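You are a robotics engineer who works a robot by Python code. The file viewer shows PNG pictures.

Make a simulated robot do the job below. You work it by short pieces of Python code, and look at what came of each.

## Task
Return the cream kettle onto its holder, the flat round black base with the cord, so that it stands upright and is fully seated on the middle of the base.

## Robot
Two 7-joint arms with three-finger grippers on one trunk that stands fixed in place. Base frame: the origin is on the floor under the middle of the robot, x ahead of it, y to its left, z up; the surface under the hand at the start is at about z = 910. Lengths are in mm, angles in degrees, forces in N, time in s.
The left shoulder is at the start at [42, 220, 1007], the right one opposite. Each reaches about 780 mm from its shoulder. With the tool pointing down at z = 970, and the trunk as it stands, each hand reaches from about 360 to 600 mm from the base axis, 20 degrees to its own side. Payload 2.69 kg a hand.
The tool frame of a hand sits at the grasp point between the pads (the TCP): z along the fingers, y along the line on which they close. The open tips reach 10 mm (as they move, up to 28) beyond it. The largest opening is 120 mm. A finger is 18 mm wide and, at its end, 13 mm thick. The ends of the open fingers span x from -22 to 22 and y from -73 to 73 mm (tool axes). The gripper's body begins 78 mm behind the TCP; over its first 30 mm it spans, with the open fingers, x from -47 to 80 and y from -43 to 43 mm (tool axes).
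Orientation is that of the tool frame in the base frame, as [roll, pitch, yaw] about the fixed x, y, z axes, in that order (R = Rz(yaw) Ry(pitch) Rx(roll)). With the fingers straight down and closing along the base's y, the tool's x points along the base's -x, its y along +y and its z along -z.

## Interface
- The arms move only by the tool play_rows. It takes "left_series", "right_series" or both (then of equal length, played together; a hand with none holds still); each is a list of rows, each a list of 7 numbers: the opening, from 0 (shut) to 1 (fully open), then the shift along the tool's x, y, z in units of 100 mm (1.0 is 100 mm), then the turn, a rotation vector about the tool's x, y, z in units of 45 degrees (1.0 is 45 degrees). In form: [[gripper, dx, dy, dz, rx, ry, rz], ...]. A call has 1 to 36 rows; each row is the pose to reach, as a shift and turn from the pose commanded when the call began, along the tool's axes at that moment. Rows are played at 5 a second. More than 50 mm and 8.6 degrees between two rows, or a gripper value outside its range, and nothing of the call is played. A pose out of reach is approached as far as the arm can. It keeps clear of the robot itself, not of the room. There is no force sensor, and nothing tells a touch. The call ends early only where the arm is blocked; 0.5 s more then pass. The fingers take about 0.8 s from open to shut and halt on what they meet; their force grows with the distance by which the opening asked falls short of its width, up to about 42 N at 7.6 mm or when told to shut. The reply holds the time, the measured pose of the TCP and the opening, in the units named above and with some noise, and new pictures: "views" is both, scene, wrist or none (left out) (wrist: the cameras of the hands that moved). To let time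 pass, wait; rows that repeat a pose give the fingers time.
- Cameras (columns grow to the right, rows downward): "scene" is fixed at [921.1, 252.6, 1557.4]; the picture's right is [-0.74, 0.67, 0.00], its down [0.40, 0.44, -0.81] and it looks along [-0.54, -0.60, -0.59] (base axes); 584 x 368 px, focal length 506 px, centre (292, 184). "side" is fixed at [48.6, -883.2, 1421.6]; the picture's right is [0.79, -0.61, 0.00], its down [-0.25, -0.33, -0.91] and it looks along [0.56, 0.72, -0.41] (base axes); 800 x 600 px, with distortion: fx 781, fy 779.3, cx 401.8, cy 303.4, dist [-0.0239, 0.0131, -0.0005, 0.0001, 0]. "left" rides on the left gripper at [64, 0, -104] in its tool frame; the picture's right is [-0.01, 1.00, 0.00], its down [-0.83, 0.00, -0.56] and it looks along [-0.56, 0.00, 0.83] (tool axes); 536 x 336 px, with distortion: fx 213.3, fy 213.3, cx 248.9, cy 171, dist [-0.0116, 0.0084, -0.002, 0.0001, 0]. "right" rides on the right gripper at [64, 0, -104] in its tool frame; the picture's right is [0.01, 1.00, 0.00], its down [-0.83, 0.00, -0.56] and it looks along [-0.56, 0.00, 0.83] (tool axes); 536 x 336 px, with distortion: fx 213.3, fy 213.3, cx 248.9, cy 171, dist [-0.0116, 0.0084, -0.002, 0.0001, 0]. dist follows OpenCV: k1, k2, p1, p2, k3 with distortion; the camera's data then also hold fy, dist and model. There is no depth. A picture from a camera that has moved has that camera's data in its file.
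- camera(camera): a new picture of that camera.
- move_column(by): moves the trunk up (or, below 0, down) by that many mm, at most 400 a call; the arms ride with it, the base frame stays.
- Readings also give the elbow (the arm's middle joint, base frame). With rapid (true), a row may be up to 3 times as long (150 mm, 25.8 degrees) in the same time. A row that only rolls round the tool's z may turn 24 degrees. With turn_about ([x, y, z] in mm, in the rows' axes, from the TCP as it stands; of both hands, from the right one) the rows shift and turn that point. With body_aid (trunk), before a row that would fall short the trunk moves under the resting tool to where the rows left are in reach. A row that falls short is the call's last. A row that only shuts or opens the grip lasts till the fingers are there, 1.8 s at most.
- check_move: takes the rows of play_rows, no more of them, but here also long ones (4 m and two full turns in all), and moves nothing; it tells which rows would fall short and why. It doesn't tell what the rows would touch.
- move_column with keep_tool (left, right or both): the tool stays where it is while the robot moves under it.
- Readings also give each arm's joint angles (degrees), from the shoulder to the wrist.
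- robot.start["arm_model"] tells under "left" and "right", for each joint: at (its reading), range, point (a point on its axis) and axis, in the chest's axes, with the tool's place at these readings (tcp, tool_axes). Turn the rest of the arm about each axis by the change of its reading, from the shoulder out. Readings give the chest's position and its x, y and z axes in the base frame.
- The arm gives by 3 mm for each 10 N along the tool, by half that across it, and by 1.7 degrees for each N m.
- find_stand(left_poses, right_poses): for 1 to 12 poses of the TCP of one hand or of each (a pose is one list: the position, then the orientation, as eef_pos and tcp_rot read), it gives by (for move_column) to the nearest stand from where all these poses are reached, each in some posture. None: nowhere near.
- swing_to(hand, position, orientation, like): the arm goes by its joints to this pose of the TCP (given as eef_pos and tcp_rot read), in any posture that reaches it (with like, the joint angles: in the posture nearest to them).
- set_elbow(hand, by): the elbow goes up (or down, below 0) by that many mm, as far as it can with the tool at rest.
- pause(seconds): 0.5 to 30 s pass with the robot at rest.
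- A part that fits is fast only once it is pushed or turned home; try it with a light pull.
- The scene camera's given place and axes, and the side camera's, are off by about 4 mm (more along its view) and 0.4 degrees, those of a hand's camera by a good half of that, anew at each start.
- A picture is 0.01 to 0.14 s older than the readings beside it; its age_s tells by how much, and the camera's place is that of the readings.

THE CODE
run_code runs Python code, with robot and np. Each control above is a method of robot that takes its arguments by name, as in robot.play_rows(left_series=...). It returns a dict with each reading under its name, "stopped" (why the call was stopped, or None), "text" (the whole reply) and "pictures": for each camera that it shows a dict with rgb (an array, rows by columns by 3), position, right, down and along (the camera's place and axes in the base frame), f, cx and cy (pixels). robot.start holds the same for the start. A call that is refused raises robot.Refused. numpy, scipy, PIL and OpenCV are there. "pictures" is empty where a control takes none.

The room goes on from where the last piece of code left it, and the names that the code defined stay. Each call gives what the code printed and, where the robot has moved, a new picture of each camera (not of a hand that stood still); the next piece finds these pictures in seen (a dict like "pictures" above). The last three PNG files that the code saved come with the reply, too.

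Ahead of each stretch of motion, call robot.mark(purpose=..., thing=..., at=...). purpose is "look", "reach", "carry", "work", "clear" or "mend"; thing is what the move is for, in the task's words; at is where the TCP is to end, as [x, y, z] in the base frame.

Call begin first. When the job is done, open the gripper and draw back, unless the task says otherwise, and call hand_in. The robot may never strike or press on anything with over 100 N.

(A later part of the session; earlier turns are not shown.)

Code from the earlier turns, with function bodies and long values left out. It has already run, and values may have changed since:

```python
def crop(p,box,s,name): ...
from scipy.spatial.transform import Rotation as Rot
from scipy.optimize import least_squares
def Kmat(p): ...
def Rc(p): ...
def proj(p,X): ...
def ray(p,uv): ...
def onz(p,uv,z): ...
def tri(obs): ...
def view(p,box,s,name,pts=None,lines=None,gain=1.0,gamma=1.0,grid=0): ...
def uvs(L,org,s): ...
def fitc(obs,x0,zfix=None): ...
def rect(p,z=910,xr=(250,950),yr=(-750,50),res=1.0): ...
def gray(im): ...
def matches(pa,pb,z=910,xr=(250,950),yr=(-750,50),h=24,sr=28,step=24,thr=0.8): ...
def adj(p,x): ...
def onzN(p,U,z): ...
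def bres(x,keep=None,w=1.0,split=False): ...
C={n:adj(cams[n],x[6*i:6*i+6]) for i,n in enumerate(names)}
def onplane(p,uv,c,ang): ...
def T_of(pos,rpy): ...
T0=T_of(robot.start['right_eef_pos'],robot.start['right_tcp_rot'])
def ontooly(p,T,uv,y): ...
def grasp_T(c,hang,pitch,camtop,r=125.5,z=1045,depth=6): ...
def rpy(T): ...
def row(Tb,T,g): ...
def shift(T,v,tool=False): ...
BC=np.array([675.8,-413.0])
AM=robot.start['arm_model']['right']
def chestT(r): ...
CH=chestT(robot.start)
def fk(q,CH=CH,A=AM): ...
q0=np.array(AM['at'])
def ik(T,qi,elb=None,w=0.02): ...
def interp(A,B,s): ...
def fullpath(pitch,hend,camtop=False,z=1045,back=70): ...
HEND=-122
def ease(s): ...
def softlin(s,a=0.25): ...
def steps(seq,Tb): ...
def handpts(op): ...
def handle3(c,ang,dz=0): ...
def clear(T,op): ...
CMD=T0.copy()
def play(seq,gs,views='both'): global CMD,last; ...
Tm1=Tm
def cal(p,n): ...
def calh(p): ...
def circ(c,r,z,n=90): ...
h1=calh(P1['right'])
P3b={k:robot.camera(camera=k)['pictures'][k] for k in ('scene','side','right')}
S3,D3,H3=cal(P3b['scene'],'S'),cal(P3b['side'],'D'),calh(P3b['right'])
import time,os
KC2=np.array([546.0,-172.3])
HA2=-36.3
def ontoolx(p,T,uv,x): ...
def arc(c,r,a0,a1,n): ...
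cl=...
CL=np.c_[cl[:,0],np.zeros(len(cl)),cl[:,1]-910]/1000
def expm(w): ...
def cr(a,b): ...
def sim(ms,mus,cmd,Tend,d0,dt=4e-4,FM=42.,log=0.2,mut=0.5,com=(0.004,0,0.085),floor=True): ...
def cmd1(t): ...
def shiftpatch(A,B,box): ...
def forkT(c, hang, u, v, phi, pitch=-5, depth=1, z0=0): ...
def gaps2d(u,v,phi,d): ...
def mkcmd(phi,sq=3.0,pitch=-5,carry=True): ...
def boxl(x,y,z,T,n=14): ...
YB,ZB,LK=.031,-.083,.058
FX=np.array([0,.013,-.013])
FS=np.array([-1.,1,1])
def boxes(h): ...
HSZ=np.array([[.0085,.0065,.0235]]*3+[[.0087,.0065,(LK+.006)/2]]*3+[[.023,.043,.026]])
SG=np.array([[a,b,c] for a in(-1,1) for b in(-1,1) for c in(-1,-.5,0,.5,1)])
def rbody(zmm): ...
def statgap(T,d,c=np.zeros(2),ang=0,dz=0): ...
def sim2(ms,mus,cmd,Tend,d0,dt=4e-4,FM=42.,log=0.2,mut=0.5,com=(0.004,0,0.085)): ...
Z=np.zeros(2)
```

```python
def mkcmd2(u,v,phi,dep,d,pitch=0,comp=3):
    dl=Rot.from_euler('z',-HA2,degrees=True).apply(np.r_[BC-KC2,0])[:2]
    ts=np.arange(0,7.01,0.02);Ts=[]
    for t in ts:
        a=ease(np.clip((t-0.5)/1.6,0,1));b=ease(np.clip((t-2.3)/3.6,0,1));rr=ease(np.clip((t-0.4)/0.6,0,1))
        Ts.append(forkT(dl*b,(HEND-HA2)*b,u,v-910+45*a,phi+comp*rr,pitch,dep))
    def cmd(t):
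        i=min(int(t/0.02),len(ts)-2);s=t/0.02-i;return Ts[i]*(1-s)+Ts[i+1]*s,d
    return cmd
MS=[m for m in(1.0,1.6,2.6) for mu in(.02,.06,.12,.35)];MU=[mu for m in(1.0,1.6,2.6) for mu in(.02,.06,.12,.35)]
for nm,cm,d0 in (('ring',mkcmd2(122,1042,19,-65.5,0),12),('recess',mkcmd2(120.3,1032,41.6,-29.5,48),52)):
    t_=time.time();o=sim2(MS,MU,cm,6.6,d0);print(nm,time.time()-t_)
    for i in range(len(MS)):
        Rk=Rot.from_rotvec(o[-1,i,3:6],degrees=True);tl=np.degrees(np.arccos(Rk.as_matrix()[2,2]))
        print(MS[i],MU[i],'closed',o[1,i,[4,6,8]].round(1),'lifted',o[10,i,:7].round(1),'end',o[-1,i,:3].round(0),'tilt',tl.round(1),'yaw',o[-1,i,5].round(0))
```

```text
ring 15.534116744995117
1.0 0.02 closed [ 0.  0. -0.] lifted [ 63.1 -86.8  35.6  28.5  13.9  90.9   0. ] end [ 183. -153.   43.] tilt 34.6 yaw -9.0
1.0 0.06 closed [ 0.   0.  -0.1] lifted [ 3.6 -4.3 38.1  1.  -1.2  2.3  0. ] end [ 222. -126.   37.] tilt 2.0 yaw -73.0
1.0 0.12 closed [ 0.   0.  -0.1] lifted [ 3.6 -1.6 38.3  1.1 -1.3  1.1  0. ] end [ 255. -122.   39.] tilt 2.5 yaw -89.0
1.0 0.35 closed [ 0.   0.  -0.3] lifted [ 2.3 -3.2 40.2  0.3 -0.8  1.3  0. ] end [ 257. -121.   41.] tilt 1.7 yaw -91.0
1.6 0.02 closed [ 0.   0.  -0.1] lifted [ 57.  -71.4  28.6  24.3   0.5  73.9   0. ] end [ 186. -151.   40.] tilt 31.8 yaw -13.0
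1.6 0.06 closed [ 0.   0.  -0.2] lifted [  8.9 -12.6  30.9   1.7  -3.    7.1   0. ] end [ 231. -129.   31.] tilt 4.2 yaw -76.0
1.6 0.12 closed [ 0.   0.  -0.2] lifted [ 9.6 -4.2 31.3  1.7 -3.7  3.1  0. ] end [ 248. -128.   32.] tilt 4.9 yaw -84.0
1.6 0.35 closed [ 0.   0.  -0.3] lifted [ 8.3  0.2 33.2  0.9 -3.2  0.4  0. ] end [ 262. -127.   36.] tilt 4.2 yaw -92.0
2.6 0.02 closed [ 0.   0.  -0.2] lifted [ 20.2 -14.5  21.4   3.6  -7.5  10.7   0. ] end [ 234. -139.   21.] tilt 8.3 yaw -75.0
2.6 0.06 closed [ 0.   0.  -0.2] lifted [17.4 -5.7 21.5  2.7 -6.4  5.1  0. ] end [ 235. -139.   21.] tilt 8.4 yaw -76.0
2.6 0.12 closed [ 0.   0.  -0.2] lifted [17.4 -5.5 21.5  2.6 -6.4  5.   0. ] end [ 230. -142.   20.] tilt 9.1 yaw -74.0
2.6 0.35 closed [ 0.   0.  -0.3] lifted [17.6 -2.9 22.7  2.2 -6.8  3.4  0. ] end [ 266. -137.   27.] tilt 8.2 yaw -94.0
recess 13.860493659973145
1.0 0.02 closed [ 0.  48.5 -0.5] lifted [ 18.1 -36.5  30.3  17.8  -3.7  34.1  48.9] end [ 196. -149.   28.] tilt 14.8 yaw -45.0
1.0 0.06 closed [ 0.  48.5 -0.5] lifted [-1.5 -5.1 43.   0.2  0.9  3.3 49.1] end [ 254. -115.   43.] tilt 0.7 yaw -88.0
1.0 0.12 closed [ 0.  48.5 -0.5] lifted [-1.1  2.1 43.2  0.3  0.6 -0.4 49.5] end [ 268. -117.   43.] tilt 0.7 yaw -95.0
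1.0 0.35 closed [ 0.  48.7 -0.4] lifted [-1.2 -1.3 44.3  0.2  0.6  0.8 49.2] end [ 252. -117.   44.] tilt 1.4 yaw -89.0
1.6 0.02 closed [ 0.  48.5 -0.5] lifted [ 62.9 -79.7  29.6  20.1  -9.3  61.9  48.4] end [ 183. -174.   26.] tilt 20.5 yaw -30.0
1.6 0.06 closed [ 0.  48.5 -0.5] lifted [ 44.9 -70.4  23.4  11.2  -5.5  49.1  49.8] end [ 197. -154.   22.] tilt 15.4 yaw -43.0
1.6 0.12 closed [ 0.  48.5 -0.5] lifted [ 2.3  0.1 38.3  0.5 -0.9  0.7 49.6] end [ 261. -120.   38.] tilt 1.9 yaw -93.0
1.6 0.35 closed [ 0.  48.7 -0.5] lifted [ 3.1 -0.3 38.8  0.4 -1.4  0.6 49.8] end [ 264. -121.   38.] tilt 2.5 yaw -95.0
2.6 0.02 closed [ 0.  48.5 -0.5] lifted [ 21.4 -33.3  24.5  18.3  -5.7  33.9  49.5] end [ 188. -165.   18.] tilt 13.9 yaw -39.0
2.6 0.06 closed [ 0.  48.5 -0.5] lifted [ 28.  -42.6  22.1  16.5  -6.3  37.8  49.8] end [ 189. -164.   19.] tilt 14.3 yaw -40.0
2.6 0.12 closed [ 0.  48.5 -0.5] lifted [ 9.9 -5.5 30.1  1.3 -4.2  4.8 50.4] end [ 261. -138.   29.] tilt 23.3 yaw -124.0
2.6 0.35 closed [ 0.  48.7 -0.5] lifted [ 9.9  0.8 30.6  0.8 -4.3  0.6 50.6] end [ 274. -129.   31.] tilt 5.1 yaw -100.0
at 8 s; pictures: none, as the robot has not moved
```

```python
view(H3,(130,0,400,280),4,'c.png',gamma=0.6,lines=[handle3(KC2,HA2)])
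PreF=forkT(KC2,HA2,124.5,1042,5,0,56); GF=forkT(KC2,HA2,122,1042,19,0,-65.5)
N=8;rep=[interp(CMD,PreF,float(softlin(i/N))) for i in range(1,N+1)]
for i,T in enumerate(rep): T[:3,3]-=np.array([.592,.806,0])*6*np.sin(np.pi*(i+1)/N)
OP=46/120;grep_=[OP*min(1,(i+1)/4) for i in range(N)]
print(steps(rep,CMD).T)
for T,g in zip(rep,grep_):
    a,b=statgap(T,g*120,KC2,HA2);print(round(g*120),a.min().round(1),b.min().round(1))
def insertion(c,ha,u0=124.5,u1=122,dz=0):
    out=[]
    for s in softlin(np.arange(1,11)/10,0.3):
        dep=56+(-65.5-56)*s;k=ease(np.clip((-dep-30)/35.5,0,1))
        out.append(forkT(c,ha,u0+(u1-u0)*k,1042+dz,5+14*k,0,dep))
    return out
ins=insertion(KC2,HA2);print(steps(ins,PreF).T)
for T in ins:
    a,b=statgap(T,46,KC2,HA2);print(a.round(0),b.round(0))
for d in (36,24,12,0):
    a,b=statgap(GF,d,KC2,HA2);print(d,a.round(1),b.round(0))
HEND=-121
car=[forkT(KC2*(1-s)+BC*s,HA2*(1-s)+HEND*s,122,1042+50,23,0,-65.5) for s in np.linspace(0,1,12)]
EF=forkT(BC,HEND,122,1042+14,19,0,-65.5);outp=[forkT(BC,HEND,124.5,1056,5,0,d) for d in(-30,10,56,70)]
seq=rep+ins[1::2]+car+[EF]+outp;print(len(seq))
print(robot.check_move(right_series=[row(CMD,T,0.5) for T in seq])['text'])
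q=np.array(last['right_joint angles'])
for T in (PreF,GF,car[0],car[5],car[-1],EF,outp[-1]):
    q,e,p=ik(T,q);print(q.round(0),round(e,1),p[3].round(0),p[5].round(0))
```

```text
[[3.2 6.8 8.7 8.6 8.5 8.6 6.6 3. ]
 [1.7 5.1 6.8 6.8 6.8 6.8 5.1 1.7]]
12 7.0 26.8
23 8.5 23.2
35 11.2 19.9
46 14.5 16.7
46 18.8 18.8
46 23.0 20.7
46 24.4 22.0
46 23.0 21.9
[[ 2.9  8.7 14.5 17.4 17.4 17.4 17.4 14.5  8.7  2.9]
 [ 0.   0.   0.   0.   0.   0.   2.5  8.1  3.2  0.3]]
[ 22.  23.  21.  66.  67.  65. 120.] [ 81.  21.  27. 101.  39.  44.  84.  40. 106.]
[ 16.  18.  14.  58.  59.  57. 111.] [79. 19. 25. 98. 33. 39. 77. 35. 99.]
[10. 13.  9. 45. 46. 43. 97.] [79. 18. 23. 93. 25. 30. 65. 26. 88.]
[10. 13.  9. 31. 33. 29. 80.] [79. 18. 23. 89. 17. 23. 51. 18. 75.]
[10. 13.  9. 21. 23. 17. 62.] [79. 18. 23. 86. 12. 18. 39. 13. 63.]
[11. 13.  9. 17. 19. 12. 45.] [79. 18. 23. 85. 11. 16. 28. 10. 52.]
[18. 21. 17. 14. 18. 11. 28.] [79. 19. 26. 82. 11. 18. 18. 10. 40.]
[28. 32. 28. 10. 18.  6. 13.] [78. 21. 31. 77. 10. 20. 11. 11. 23.]
[36. 40. 35.  7. 17.  4.  4.] [79. 24. 35. 75. 10. 22.  8. 14. 16.]
[38. 42. 38.  7. 17.  4.  1.] [80. 26. 36. 74. 10. 22.  7. 15. 15.]
36 [37.2 40.5 37.2  5.7 16.   4.3  1.5] [76. 30. 40. 73. 12. 23.  7. 19. 15.]
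24 [36.  38.2 36.   3.9 14.1  3.1  1.5] [70. 34. 45. 71. 13. 25.  7. 24. 15.]
12 [34.7 35.8 34.7  2.  12.   1.6  1.5] [65. 39. 50. 68. 13. 25.  7. 28. 15.]
0 [33.1 33.4 33.1 -0.3  9.5 -0.3  1.5] [59. 43. 54. 63. 13. 25.  7. 33. 15.]
30
right hand would fall short: row 26, 27, 28, 29, 30 (row 26: joint 5 at its end (1 is at the shoulder); short by 19.0 mm and 2.0 degrees; another posture of the arm reaches the last pose; with body_aid the robot looks for a place from which the rows are in reach)
[ 145.   14.  -35.   63.  112.  -96. -112.] 0.0 [ 289. -307. 1139.] [ 483. -469. 1042.]
[138.   6. -28.  49. 117. -81. -91.] 0.0 [ 313. -264. 1109.] [ 553. -369. 1042.]
[141.   6. -29.  46. 115. -79. -80.] 0.0 [ 306. -265. 1127.] [ 553. -369. 1092.]
[150.   8. -38.  65. 130. -59. -92.] 0.0 [ 283. -279. 1164.] [ 487. -440. 1092.]
[131.  -6. -76.  68. 164. -29. -74.] 0.0 [ 321. -220. 1097.] [ 480. -438. 1092.]
[ 103.   -4. -116.   70.  164.  -35.  -32.] 4.2 [ 333. -226.  975.] [ 482. -435. 1061.]
[  94.  -22. -123.  112.  164.  -58.  -48.] 6.8 [ 312. -135.  933.] [ 366. -365. 1064.]
at 8 s; pictures: scene, side, c.png
```

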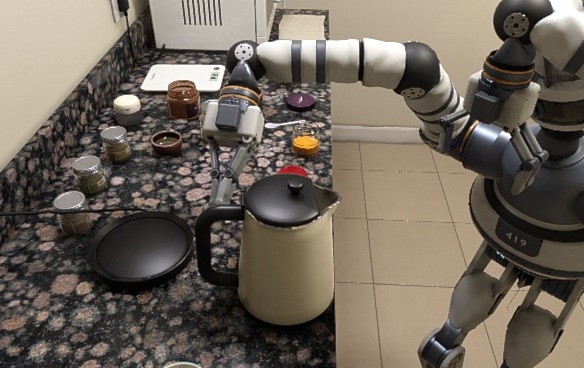

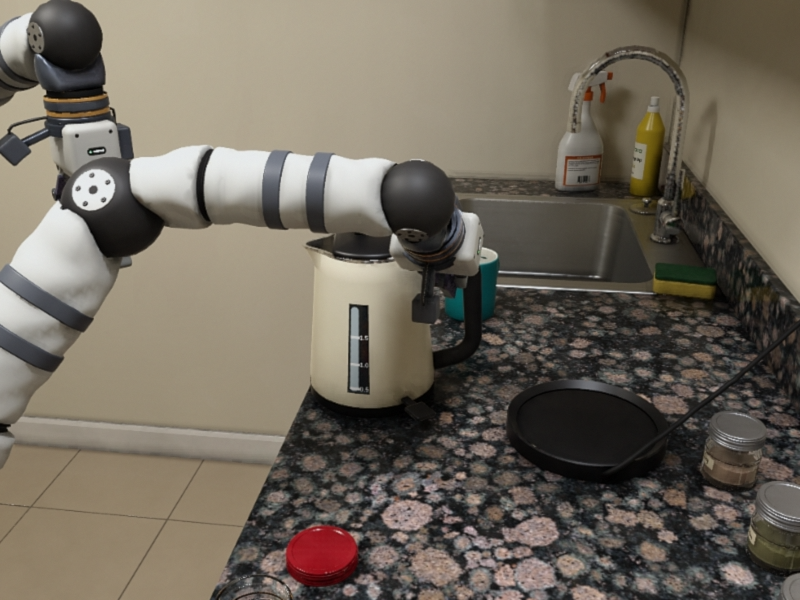

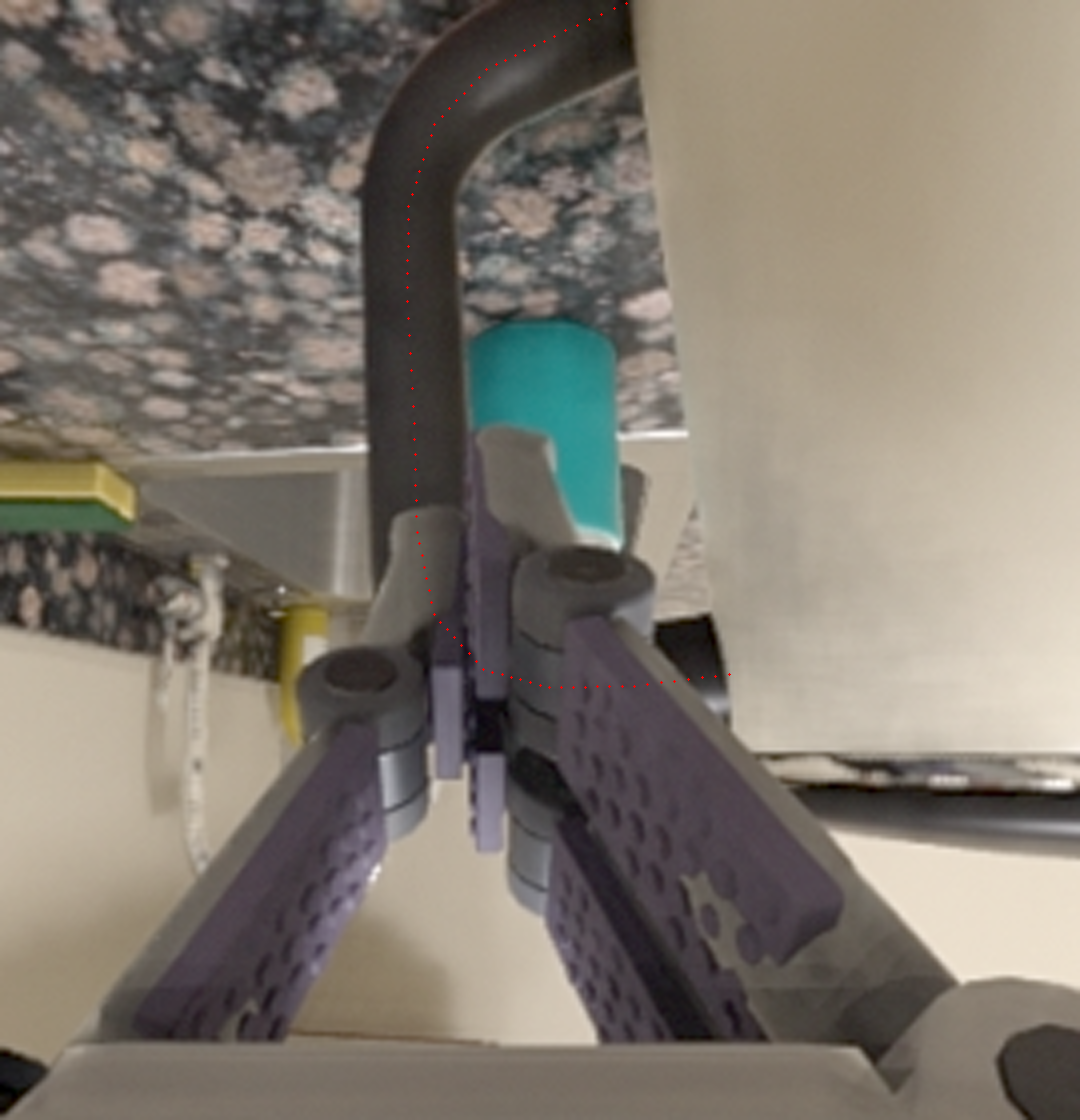

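```python
def ik_sw(T,sw,qi,CHx=None):
    CHx=CH if CHx is None else CHx
    sh=(CHx@np.r_[AM['point'][1],1])[:3];wr=T[:3,3]-220.3*T[:3,2];a=(wr-sh)/np.linalg.norm(wr-sh)
    e1=np.array([0,0,1.])-a*a[2];e1/=np.linalg.norm(e1);e2=np.cross(e1,a) # e2: inward (left)
    def res(q):
        F,p=fk(q,CHx);d=p[3]-sh;an=np.degrees(np.arctan2(d@e2,d@e1))
        return np.r_[F[:3,3]-T[:3,3],np.degrees(Rot.from_matrix(F[:3,:3].T@T[:3,:3]).as_rotvec())*3,((an-sw+180)%360-180)]
    s=least_squares(res,qi,method='lm');F,p=fk(s.x,CHx);return s.x,np.linalg.norm(s.fun),p
def swivel(q):
    F,p=fk(q);sh=p[1];a=(p[5]-sh)/np.linalg.norm(p[5]-sh);e1=np.array([0,0,1.])-a*a[2];e1/=np.linalg.norm(e1);e2=np.cross(e1,a);d=p[3]-sh;return np.degrees(np.arctan2(d@e2,d@e1))
qc=np.array(last['right_joint angles']);print('now',swivel(qc),'start',swivel(q0))
for nm,T in (('PreF',PreF),('GF',GF),('E-121',EF),('E-112',forkT(BC,-112,122,1056,19,0,-65.5)),('out-121',outp[-1])):
    print(nm);q=np.array([138,6,-28,60,117,-81,-91.]) if nm[0] in 'PG' else np.array([110,-4,-100,70,164,-35,-40.])
    q=ik_sw(T,60,q)[0]
    for sw in (120,90,60,30,0,-30,-60,-90,-120):
        for k in np.linspace(swivel(q),sw,4)[1:]: q,e,p=ik_sw(T,k,q)
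        print('  ',sw,q.round(0),round(e,1),p[3].round(0))
```

```text
now 43.683103466196044 start 51.45135114094407
PreF
   120 [ 101.    3. -118.   63.  212. -112.  -64.] 0.0 [ 329. -260.  964.]
   90 [ 115.   -1.  -92.   63.  180. -116.  -81.] 0.0 [ 333. -244. 1026.]
   60 [ 130.    2.  -66.   63.  147. -111.  -98.] 0.0 [ 322. -256. 1087.]
   30 [ 142.   11.  -41.   63.  119. -100. -110.] 0.0 [ 297. -294. 1131.]
   0 [ 150.   24.  -18.   63.   93.  -84. -114.] 0.0 [ 266. -347. 1148.]
   -30 [ 152.   39.    8.   63.   67.  -68. -111.] 0.0 [ 237. -401. 1131.]
   -60 [ 143.   53.   40.   63.   37.  -55. -100.] 0.0 [ 218. -441. 1087.]
   -90 [119.  60.  86.  63.  -1. -50. -81.] 0.0 [ 213. -458. 1026.]
   -120 [ 93.  54. 134.  63. -38. -55. -61.] 0.0 [ 225. -445.  964.]
GF
   120 [ 104.   -4. -120.   49.  207.  -93.  -55.] 0.0 [ 334. -224.  980.]
   90 [116.  -7. -91.  49. 179. -96. -68.] 0.0 [ 334. -211. 1025.]
   60 [127.  -5. -62.  49. 151. -92. -80.] 0.0 [ 328. -222. 1071.]
   30 [136.   3. -35.  49. 124. -83. -90.] 0.0 [ 317. -253. 1104.]
   0 [140.  14.  -8.  49.  98. -71. -94.] 0.0 [ 303. -297. 1116.]
   -30 [139.  26.  20.  49.  70. -59. -93.] 0.0 [ 291. -341. 1104.]
   -60 [131.  36.  52.  49.  37. -48. -83.] 0.0 [ 284. -373. 1071.]
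   -90 [117.  40.  89.  49.  -2. -44. -66.] 0.0 [ 283. -386. 1025.]
   -120 [102.  36. 125.  49. -40. -49. -50.] 0.0 [ 290. -375.  980.]
E-121
   120 [ 101.   -3. -119.   70.  168.  -36.  -31.] 0.0 [ 332. -231.  965.]
   90 [117.  -7. -93.  70. 169. -32. -62.] 0.0 [ 334. -212. 1033.]
   60 [133.  -4. -66.  70. 175. -30. -97.] 0.0 [ 319. -225. 1101.]
   30 [ 146.    6.  -41.   70.  182.  -29. -133.] 0.0 [ 293. -268. 1151.]
   0 [ 154.   20.  -17.   70.  189.  -31. -169.] 0.0 [ 260. -329. 1170.]
   -30 [ 156.   36.    7.   70.  192.  -35. -201.] 0.0 [ 232. -391. 1151.]
   -60 [ 147.   52.   38.   70.  192.  -38. -231.] 0.0 [ 214. -439. 1101.]
   -90 [ 122.   60.   85.   70.  189.  -42. -258.] 0.0 [ 212. -458. 1033.]
   -120 [  93.   54.  134.   70.  184.  -43. -284.] 0.0 [ 226. -445.  965.]
E-112
   120 [ 103.    4. -119.   61.  178.  -41.  -39.] 0.0 [ 330. -264.  974.]
   90 [117.  -0. -93.  61. 171. -39. -64.] 0.0 [ 333. -247. 1033.]
   60 [131.   2. -67.  61. 166. -36. -89.] 0.0 [ 320. -258. 1092.]
   30 [ 143.   11.  -42.   61.  163.  -32. -116.] 0.0 [ 295. -294. 1135.]
   0 [ 151.   24.  -18.   61.  164.  -27. -147.] 0.0 [ 265. -345. 1151.]
   -30 [ 152.   38.    8.   61.  171.  -24. -183.] 0.0 [ 238. -397. 1135.]
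   -60 [ 144.   51.   40.   61.  183.  -23. -223.] 0.0 [ 220. -437. 1092.]
   -90 [ 121.   58.   85.   61.  193.  -25. -262.] 0.0 [ 218. -454. 1033.]
   -120 [  96.   54.  132.   61.  197.  -30. -295.] 0.0 [ 230. -443.  974.]
out-121
   120 [  92.  -21. -123.  113.  169.  -59.  -49.] 0.0 [ 311. -139.  926.]
   90 [117. -29. -94. 113. 170. -54. -80.] 0.0 [ 310. -106. 1034.]
   60 [ 144.  -24.  -64.  113.  175.  -50. -113.] 0.0 [ 284. -126. 1142.]
   30 [ 163.   -9.  -40.  113.  182.  -50. -146.] 0.0 [ 241. -194. 1220.]
   0 [ 176.   12.  -22.  113.  188.  -52. -180.] 0.0 [ 191. -290. 1249.]
   -30 [ 182.   35.   -7.  113.  191.  -56. -211.] 0.0 [ 149. -391. 1220.]
   -60 [ 180.   59.   13.  113.  191.  -61. -241.] 0.0 [ 125. -467. 1142.]
   -90 [ 135.   78.   74.  113.  189.  -66. -269.] 0.0 [ 127. -500. 1034.]
   -120 [  65.   65.  160.  113.  184.  -69. -297.] 0.0 [ 152. -480.  926.]
at 8 s; pictures: none, as the robot has not moved
```

```python
for dz in (0,-45,-70,-100):
    CHx=shift(CH,[0,0,dz]);print('trunk',dz)
    for nm,T in (('GF',GF),('GF+25',shift(GF,[0,0,25])),('GF+50',shift(GF,[0,0,50]))):
        q,e,p=ik_sw(T,40,np.array([136,3,-35,49,124,-83,-90.]),CHx);print('  ',nm,q.round(0),round(e,1),p[3].round(0))
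    for ha in (-108,-114,-120):
        o_=[]
        for T in (forkT(BC,ha,122,1056,19,0,-65.5),forkT(BC,ha,124,1056,5,0,0),forkT(BC,ha,124,1056,5,0,56)):
            for sw in (30,60):
                q,e,p=ik_sw(T,sw,np.array([135,2,-55,65,160,-35,-100.]),CHx);o_.append((int(q[4]),int(q[5]),int(q[6])))
        print('  ',ha,o_)
print(robot.find_stand(right_poses=[list(T[:3,3])+list(rpy(T)) for T in (PreF,GF,EF,outp[-1])])['text'])
# cord clearance under the handle's lower arm when seated
cord=np.array([[612,-487,925],[629,-493,932],[668,-504,948],[701,-509,961],[764,-519,988]],float);cord=np.vstack([np.linspace(cord[i],cord[i+1],30) for i in range(4)])
for ha in (-104,-108,-112,-116,-120): print(ha,(np.linalg.norm(handle3(BC,ha,14)[:,None]-cord[None],axis=2).min()-11-3).round(1))
```

```text
trunk 0
   GF [134.   0. -44.  49. 133. -87. -87.] 0.0 [ 321. -241. 1095.]
   GF+25 [136.   0. -44.  48. 132. -86. -84.] 0.0 [ 317. -242. 1105.]
   GF+50 [137.   1. -45.  46. 131. -85. -80.] 0.0 [ 314. -245. 1114.]
   -108 [(155, -33, -109), (162, -38, -86), (159, -47, -129), (164, -53, -104), (159, -56, -131), (164, -63, -105)]
   -114 [(167, -31, -119), (167, -34, -90), (168, -44, -136), (168, -48, -107), (168, -52, -137), (168, -57, -108)]
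   -120 [(180, -29, -131), (173, -30, -95), (179, -41, -145), (174, -42, -111), (179, -48, -145), (174, -50, -111)]
trunk -45
   GF [137.   1. -45.  46. 131. -85. -81.] 0.0 [ 314. -244. 1067.]
   GF+25 [139.   1. -46.  43. 130. -84. -77.] 0.0 [ 311. -248. 1074.]
   GF+50 [140.   3. -46.  39. 129. -83. -73.] 0.0 [ 309. -254. 1079.]
   -108 [(146, -28, -100), (154, -35, -77), (152, -42, -123), (157, -50, -98), (153, -51, -126), (157, -60, -100)]
   -114 [(158, -26, -111), (158, -32, -81), (162, -38, -131), (161, -45, -101), (162, -46, -133), (161, -54, -103)]
   -120 [(173, -23, -125), (163, -27, -86), (174, -34, -141), (165, -38, -104), (174, -41, -142), (165, -46, -106)]
trunk -70
   GF [139.   1. -46.  43. 130. -84. -77.] 0.0 [ 311. -248. 1049.]
   GF+25 [140.   3. -46.  39. 129. -83. -73.] 0.0 [ 309. -254. 1054.]
   GF+50 [140.   4. -47.  32. 128. -81. -68.] 0.0 [ 307. -264. 1055.]
   -108 [(139, -26, -92), (148, -34, -72), (148, -39, -118), (153, -49, -94), (149, -48, -122), (154, -59, -97)]
   -114 [(152, -23, -105), (152, -30, -76), (158, -35, -127), (156, -43, -97), (159, -42, -129), (156, -52, -99)]
   -120 [(168, -20, -121), (156, -25, -80), (171, -31, -138), (160, -36, -100), (171, -37, -139), (160, -43, -102)]
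trunk -100
   GF [140.   3. -46.  38. 129. -82. -72.] 0.0 [ 308. -256. 1025.]
   GF+25 [140.   5. -47.  31. 127. -80. -67.] 0.0 [ 306. -266. 1025.]
   GF+50 [137.  10. -47.  15. 126. -75. -57.] 0.0 [ 307. -293. 1009.]
   -108 [(128, -23, -81), (140, -32, -64), (142, -36, -112), (148, -47, -89), (144, -44, -117), (149, -57, -93)]
   -114 [(142, -19, -95), (143, -28, -68), (152, -31, -121), (150, -41, -92), (153, -38, -125), (151, -49, -95)]
   -120 [(159, -16, -112), (146, -23, -71), (165, -26, -133), (153, -34, -94), (166, -32, -135), (154, -41, -98)]
by: 0.0
-104 4.0
-108 6.2
-112 8.4
-116 10.7
-120 13.1
at 8 s; pictures: scene, side
```

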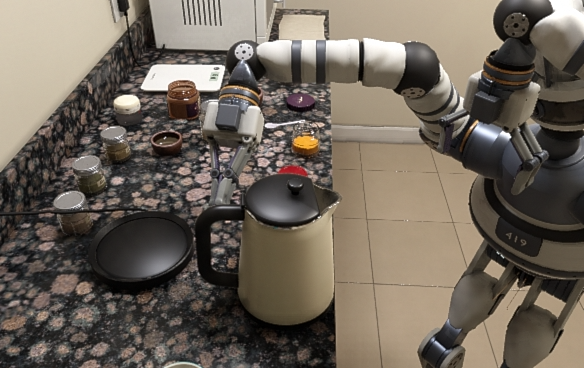

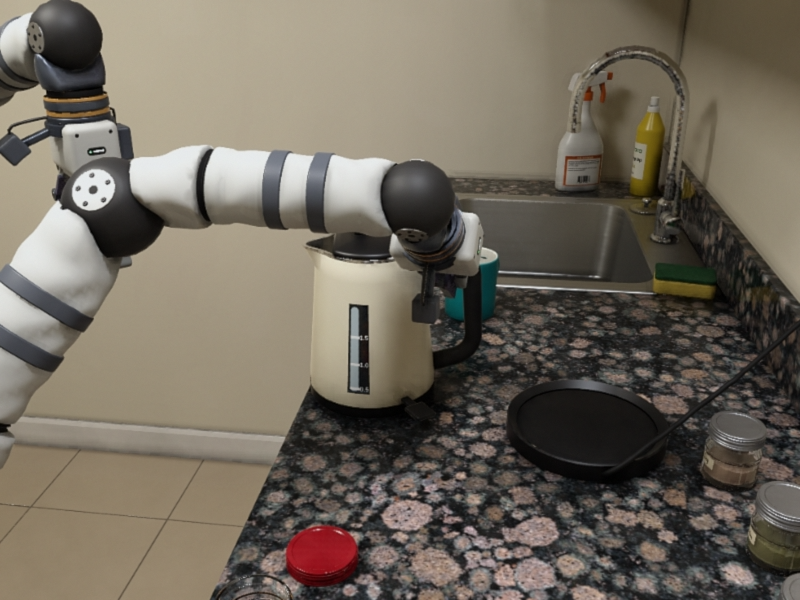

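```python
PreH=shift(PreF,[0,0,50])
N=8;rep=[interp(CMD,PreH,float(softlin(i/N))) for i in range(1,N+1)]
for i,T in enumerate(rep): T[:3,3]-=np.array([.592,.806,0])*6*np.sin(np.pi*(i+1)/N)
print([tuple(round(float(x.min())) for x in statgap(T,g*120,KC2,HA2)) for T,g in zip(rep,grep_)])
ck=robot.check_move(right_series=[row(CMD,T,g) for T,g in zip(rep,grep_)]);print(ck['text'])
assert 'every row' in ck['text']
robot.mark(purpose='mend',thing='handle of the cream kettle, which slipped out: line up a deeper grip',at=[round(float(v),1) for v in PreF[:3,3]])
Tm=play(rep,grep_,views='none')
r=robot.move_column(by=-50);print(r['text'])
CMD=shift(CMD,[0,0,-50]);Tm=T_of(r['right_eef_pos'],r['right_tcp_rot']);print('err',(Tm[:3,3]-CMD[:3,3]).round(1),np.degrees(Rot.from_matrix(Tm[:3,:3]@CMD[:3,:3].T).as_rotvec()).round(2))
last=r
```

```text
[(6, 27), (7, 24), (9, 22), (13, 20), (17, 23), (19, 26), (19, 28), (17, 29)]
every row is in reach
t: 9.7
left_eef_pos: [281.5, -28.9, 1124.0]
left_tcp_rot: [-179.9, 0.1, -180.0]
left_opening: 120.1
left_joint angles: [169.6, 4.4, 86.0, 74.2, -34.0, -104.7, 75.6]
left_elbow: [205.1, 213.5, 1253.1]
right_eef_pos: [612.6, -290.6, 1091.8]
right_tcp_rot: [89.1, 85.2, 142.8]
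right_opening: 45.6
right_joint angles: [150.0, 14.1, -35.2, 61.0, 109.4, -93.9, -105.7]
right_elbow: [277.0, -307.8, 1161.2]
right joints allow a turn about the tool's z of: [280.0, -70.0]
trunk travel left (down, up): [-375.0, 63.0]
chest position: [23.6, -0.7, 1015.2]
chest axes: [[0.9267, 0.0, -0.3758], [0.0, 1.0, 0.0], [0.3758, 0.0, 0.9267]]
stopped None pos err [-0.6  0.5 -0.2] rot err (base) [-0.06 -0.21 -0.  ]
t: 10.9
left_eef_pos: [296.4, -28.7, 1053.7]
left_tcp_rot: [-179.8, -4.1, -180.0]
left_opening: 120.1
left_joint angles: [169.5, 4.5, 90.4, 74.6, -36.5, -106.4, 78.7]
left_elbow: [239.1, 213.7, 1179.1]
right_eef_pos: [613.9, -290.5, 1039.9]
right_tcp_rot: [91.2, 85.2, 144.8]
right_opening: 45.6
right_joint angles: [166.9, 39.2, 6.3, 65.7, 63.5, -66.0, -105.2]
right_elbow: [226.3, -402.3, 1107.6]
trunk travel left (down, up): [-325.0, 113.0]
chest position: [38.9, 0.1, 962.0]
chest axes: [[0.8792, 0.0, -0.4765], [0.0, 1.0, 0.0], [0.4765, 0.0, 0.8792]]
the left hand was carried 17.0 mm aside
err [ 0.7  0.6 -2.1] [-0.2 -0.1 -0.1]
at 11 s; pictures: scene, right, left, side
```

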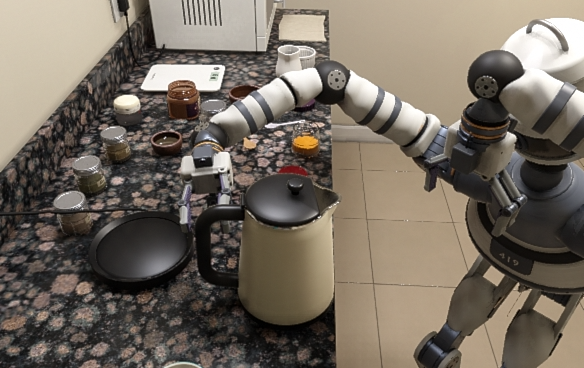

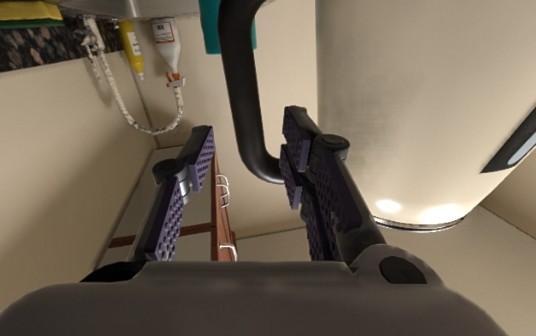

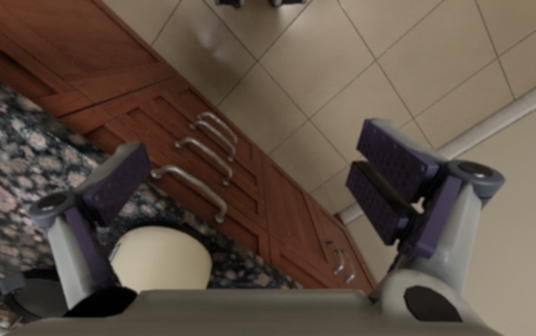

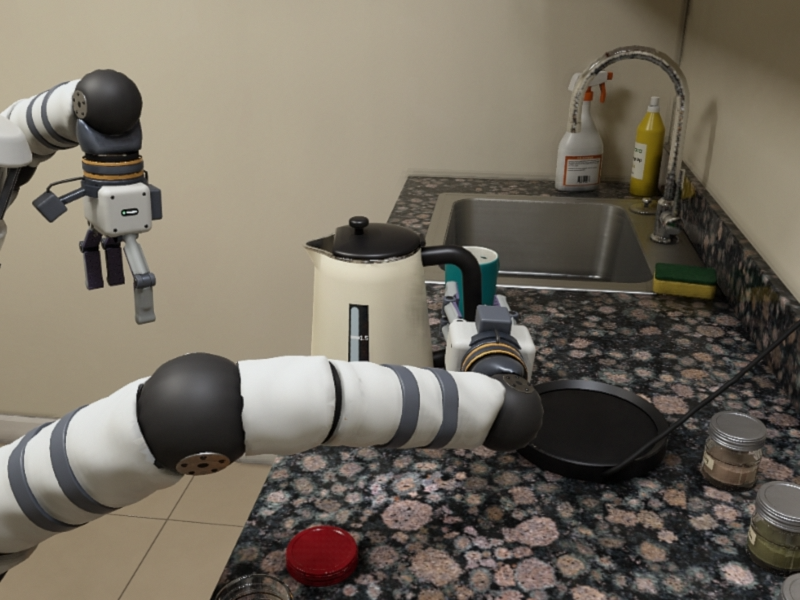

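```python
CH=chestT(last);fk.__defaults__=(CH,AM)
H4=calh(robot.camera(camera='right')['pictures']['right']);D4=cal(seen['side'],'D')
Hc=np.c_[KC2[0]+cl[:,0]*np.cos(np.radians(HA2)),KC2[1]+cl[:,0]*np.sin(np.radians(HA2)),cl[:,1]]
view(H4,(130,0,500,270),3,'a.png',gamma=0.7,lines=[Hc,circ(KC2,61,1102),circ(KC2,66.5,1043)],grid=20)
view(D4,(295,205,545,400),4,'b.png',gamma=0.7,lines=[Hc,circ(KC2,61,1102)],grid=20)
qc=np.array(last['right_joint angles']);print(swivel(qc),fk(qc)[0][:3,3],fk(qc)[1][1])
for HE in (-100,-106,-110,-116,-122):
    car=[forkT(KC2*(1-s)+BC*s,HA2*(1-s)+HE*s,122,1042+50,23,0,-65.5) for s in np.linspace(0,1,16)]
    seq=ins[1::2]+car+[forkT(BC,HE,122,1042+32,21,0,-65.5),forkT(BC,HE,122,1042+14,19,0,-65.5)]+[forkT(BC,HE,124.5,1056,5,0,d) for d in(-30,0,30,56,70)]
    print(HE,len(seq),robot.check_move(right_series=[row(CMD,T,0.5) for T in seq])['text'][:170])
q=qc.copy();HE=-110
for T in [GF]+[forkT(KC2*(1-s)+BC*s,HA2*(1-s)+HE*s,122,1042+50,23,0,-65.5) for s in np.linspace(0,1,8)]+[forkT(BC,HE,122,1042+14,19,0,-65.5),forkT(BC,HE,124.5,1056,5,0,0),forkT(BC,HE,124.5,1056,5,0,60)]:
    q,e,p=ik(T,q);print(q.round(0),round(e,1),p[3].round(0),round(swivel(q)))
```

```text
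-33.48052679053124 [ 613.86000202 -290.75153467 1041.12106309] [  56.484 -220.1    952.47 ]
-100 28 every row is in reach
-106 28 every row is in reach
-110 28 every row is in reach
-116 28 every row is in reach
-122 28 every row is in reach
[155.  25.  14.  53.  72. -59. -89.] 0.0 [ 288. -336. 1088.] -26
[157.  22.  12.  47.  71. -61. -75.] 0.0 [ 286. -325. 1100.] -24
[160.  26.   9.  51.  72. -53. -78.] 0.0 [ 271. -344. 1107.] -25
[163.  29.   7.  54.  74. -45. -81.] 0.0 [ 258. -360. 1113.] -26
[166.  32.   5.  56.  77. -37. -85.] 0.0 [ 245. -372. 1116.] -28
[168.  34.   5.  58.  82. -27. -91.] 0.0 [ 235. -382. 1118.] -30
[ 169.   37.    7.   59.   91.  -18. -102.] 0.0 [ 228. -392. 1116.] -34
[ 169.   31.   -5.   58.  120.  -17. -118.] 0.0 [ 236. -372. 1126.] -20
[ 166.   23.  -20.   56.  143.  -17. -123.] 0.0 [ 256. -342. 1129.] -2
[ 162.   20.  -25.   61.  150.  -24. -128.] 0.0 [ 268. -333. 1121.] 5
[ 170.    8.  -40.   86.  154.  -39. -135.] 0.0 [ 251. -278. 1163.] 19
[ 170.   -5.  -52.  103.  154.  -52. -124.] 0.0 [ 252. -220. 1170.] 33
at 11 s; pictures: scene, side, a.png, b.png
```

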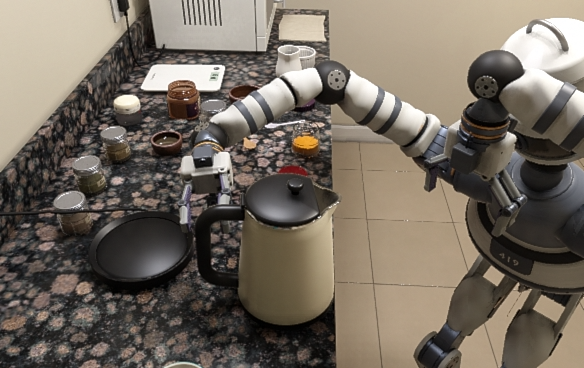

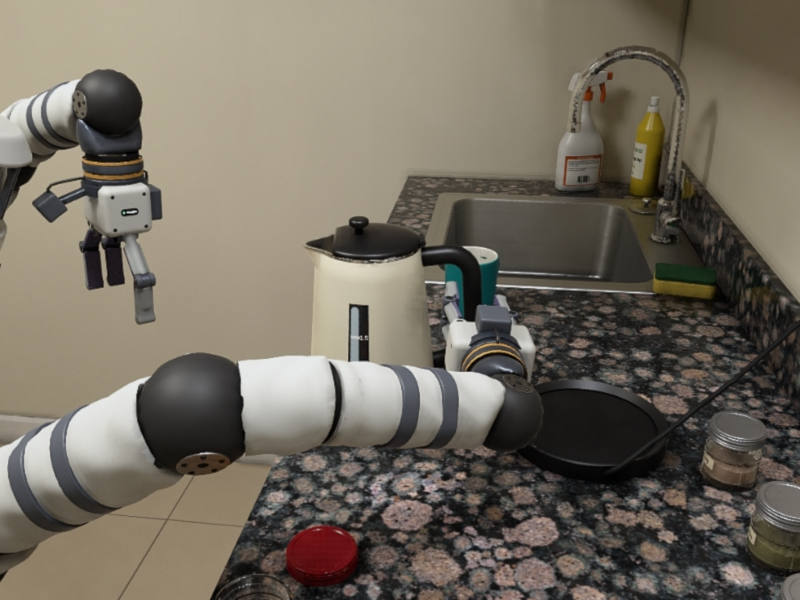

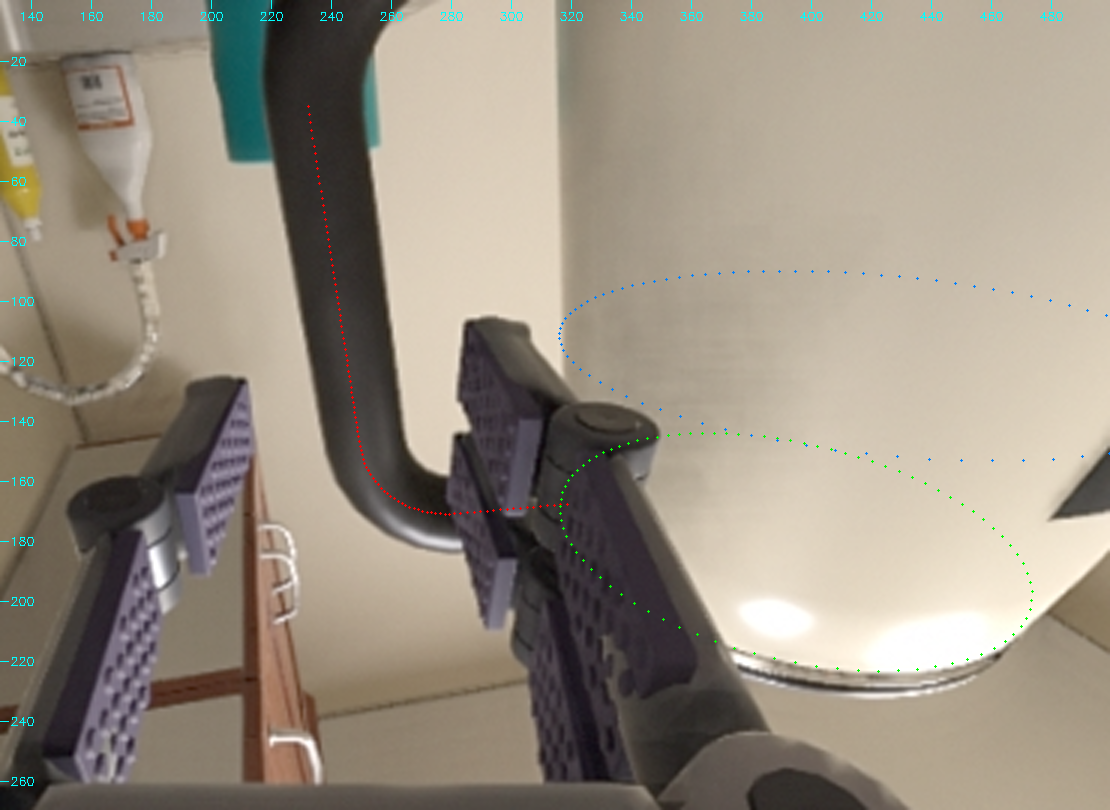

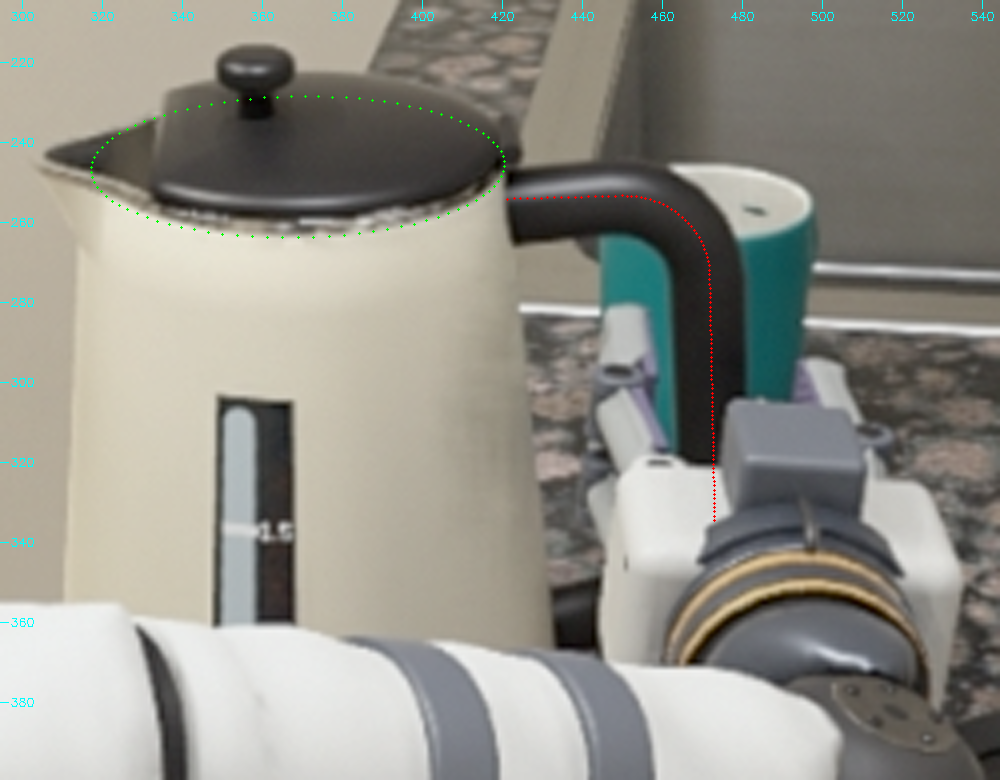

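```python
CMD=shift(CMD,[0.5,0.4,-1.2])
robot.mark(purpose='reach',thing='handle of the cream kettle',at=[round(float(v),1) for v in GF[:3,3]])
Tm=play(ins,OP)
P5={k:robot.camera(camera=k)['pictures'][k] for k in ('scene','side','right')};Tm5=Tm
a,b=statgap(Tm,46,KC2,HA2);print(a.round(1),b.round(1))
for nm,box in dict(knob=(284,176,306,198),spoutrim=(312,184,342,218),botfront=(265,312,305,327),botleft=(238,295,262,320)).items():
    print(nm,shiftpatch(P3b['scene']['rgb'],P5['scene']['rgb'],box))
view(cal(P5['scene'],'S'),(165,160,355,335),6,'a.png',gamma=0.7,grid=10)
view(cal(P5['side'],'D'),(295,205,545,420),4,'b.png',gamma=0.7,grid=20)
```

```text
t: 13.5
left_eef_pos: [296.0, -28.6, 1053.7]
left_tcp_rot: [-179.8, -4.1, 179.9]
left_opening: 120.1
left_joint angles: [169.5, 4.5, 90.4, 74.6, -36.5, -106.4, 78.7]
left_elbow: [239.1, 213.7, 1179.1]
right_eef_pos: [681.6, -189.8, 1044.4]
right_tcp_rot: [90.0, 71.3, 143.6]
right_opening: 45.6
right_joint angles: [154.6, 25.5, 15.6, 53.7, 70.9, -58.3, -88.8]
right_elbow: [284.6, -338.9, 1088.9]
right joints allow a turn about the tool's z of: [260.0, -90.0]
trunk travel left (down, up): [-325.0, 113.0]
chest position: [38.5, 0.2, 962.2]
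chest axes: [[0.8795, 0.0, -0.4759], [0.0, 1.0, -0.0001], [0.4759, 0.0001, 0.8795]]
stopped None pos err [-1.5  1.9  2.4] rot err (base) [-0.18 -0.24 -0.1 ]
[38.2 44.1 38.6  4.8 19.6  2.1  0.8] [78.1 24.3 34.8 72.3  8.3 19.9  4.9 13.5 12.7]
knob (array([ 0.02, -0.01]), 0.997)
spoutrim (array([-0.01, -0.02]), 0.985)
botfront (array([ 0.03, -0.  ]), 0.999)
botleft (array([0.07, 0.13]), 0.991)
at 13 s; pictures: scene, right, side, a.png, b.png
```

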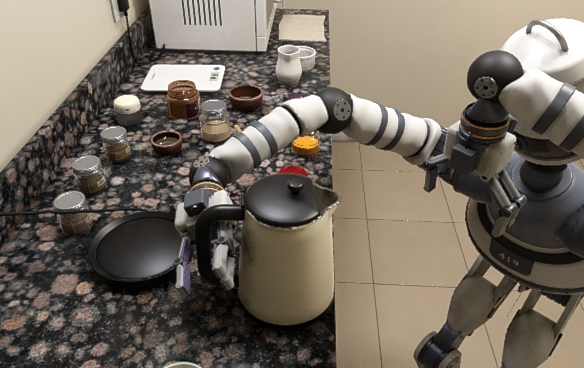

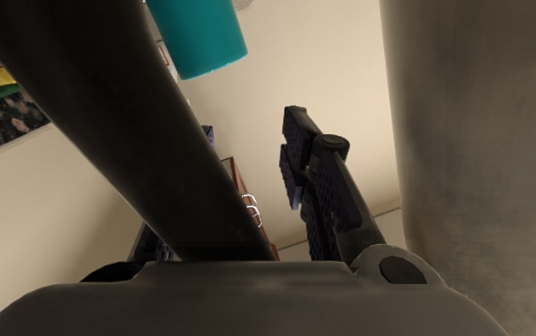

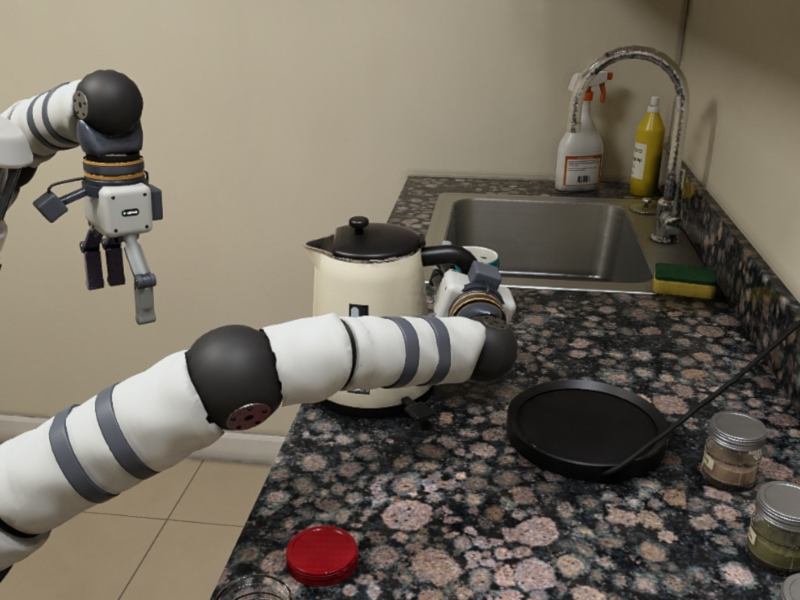

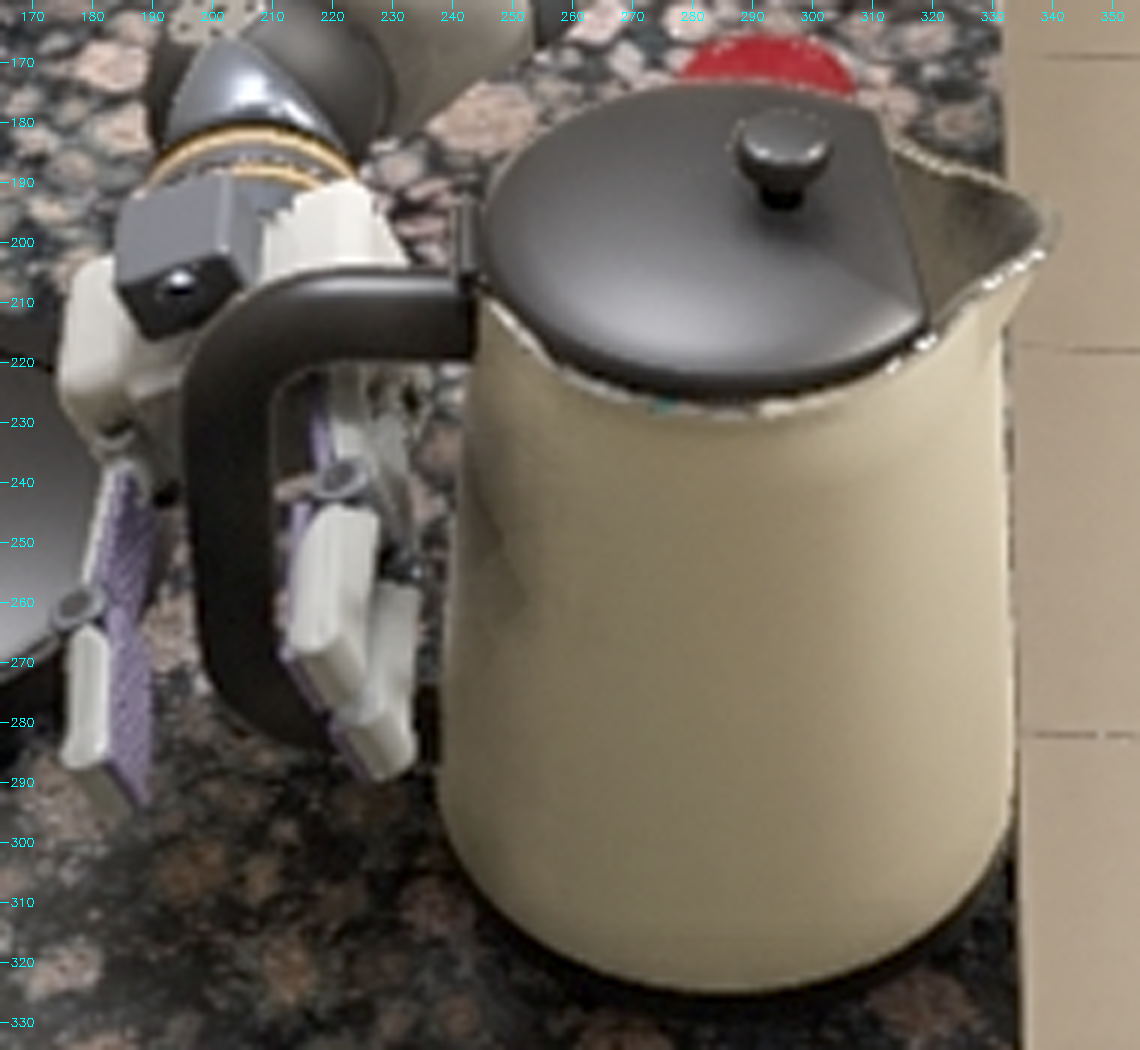

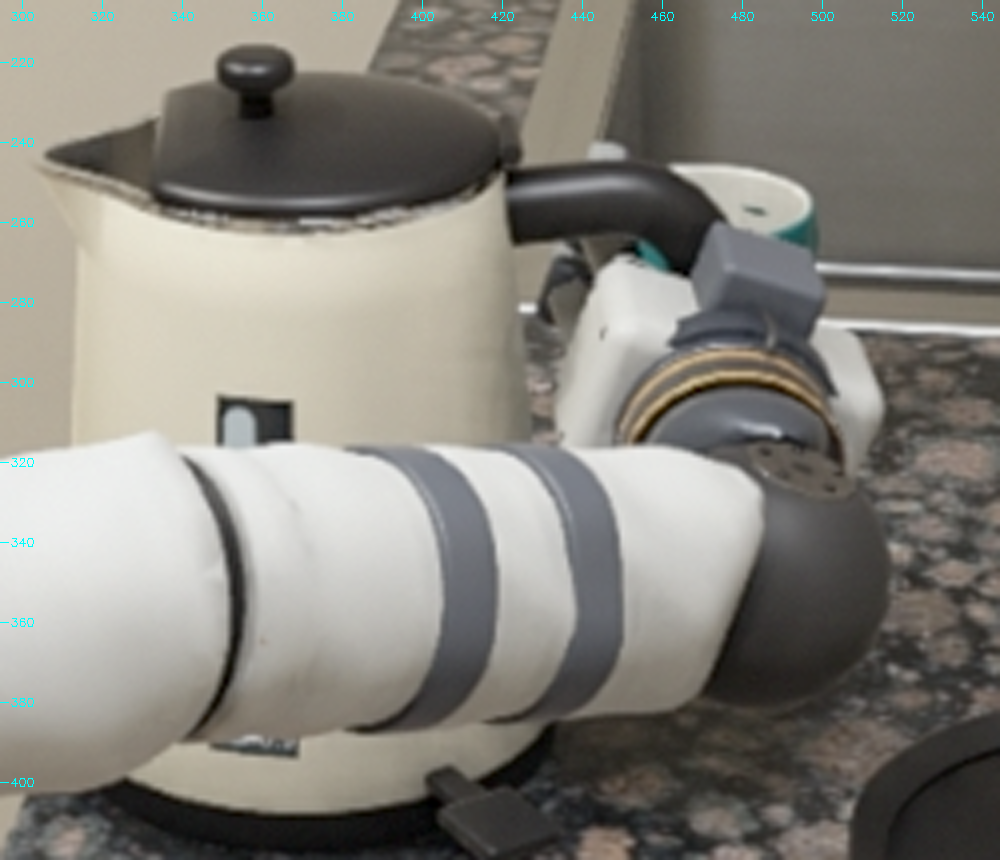

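```python
CMD=shift(CMD,[-1.5,1.5,2.0])
GF2=shift(GF,[0,0,0.5])
Tm=play([GF2]*4,0.0)
P6={k:robot.camera(camera=k)['pictures'][k] for k in ('scene','side','right')};Tm6=Tm
a,b=statgap(Tm,last['right_opening'],KC2,HA2);print(a.round(1),b.round(1))
for nm,box in dict(knob=(284,176,306,198),spoutrim=(312,184,342,218),botfront=(265,312,305,327),botleft=(238,295,262,320),toparm=(215,203,245,221)).items():
    print(nm,shiftpatch(P3b['scene']['rgb'],P6['scene']['rgb'],box))
view(cal(P6['scene'],'S'),(165,160,355,335),6,'a.png',gamma=0.7,grid=10)
view(calh(P6['right']),(0,0,536,336),2,'b.png',gamma=0.5,grid=20)
```

```text
t: 14.5
left_eef_pos: [298.0, -27.5, 1053.9]
left_tcp_rot: [-179.8, -4.1, 179.9]
left_opening: 120.1
left_joint angles: [169.5, 4.6, 90.4, 74.7, -36.5, -106.4, 78.7]
left_elbow: [239.1, 213.7, 1179.1]
right_eef_pos: [684.5, -192.6, 1040.8]
right_tcp_rot: [89.3, 72.4, 142.7]
right_opening: 0.0
right_joint angles: [153.9, 25.7, 15.9, 53.1, 70.9, -58.3, -90.2]
right_elbow: [287.3, -337.2, 1085.0]
right joints allow a turn about the tool's z of: [260.0, -90.0]
trunk travel left (down, up): [-325.0, 113.0]
chest position: [38.6, 0.4, 962.2]
chest axes: [[0.8794, -0.0001, -0.4762], [0.0, 1.0, -0.0003], [0.4762, 0.0002, 0.8794]]
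stopped None pos err [ 1.4 -0.9 -1.7] rot err (base) [-0.66 -1.25 -0.34]
[33.2 33.4 33.2  1.2  8.4 -0.6  1.3] [60.9 44.6 55.2 64.1 14.4 25.5  8.1 34.5 16.8]
knob (array([-2.99, -0.37]), 0.968)
spoutrim (array([-2.45, -0.65]), 0.897)
botfront (array([-0.72,  0.28]), 0.994)
botleft (array([-0.46,  0.5 ]), 0.981)
toparm (array([-2.26, -0.06]), 0.843)
at 15 s; pictures: scene, right, side, a.png, b.png
```

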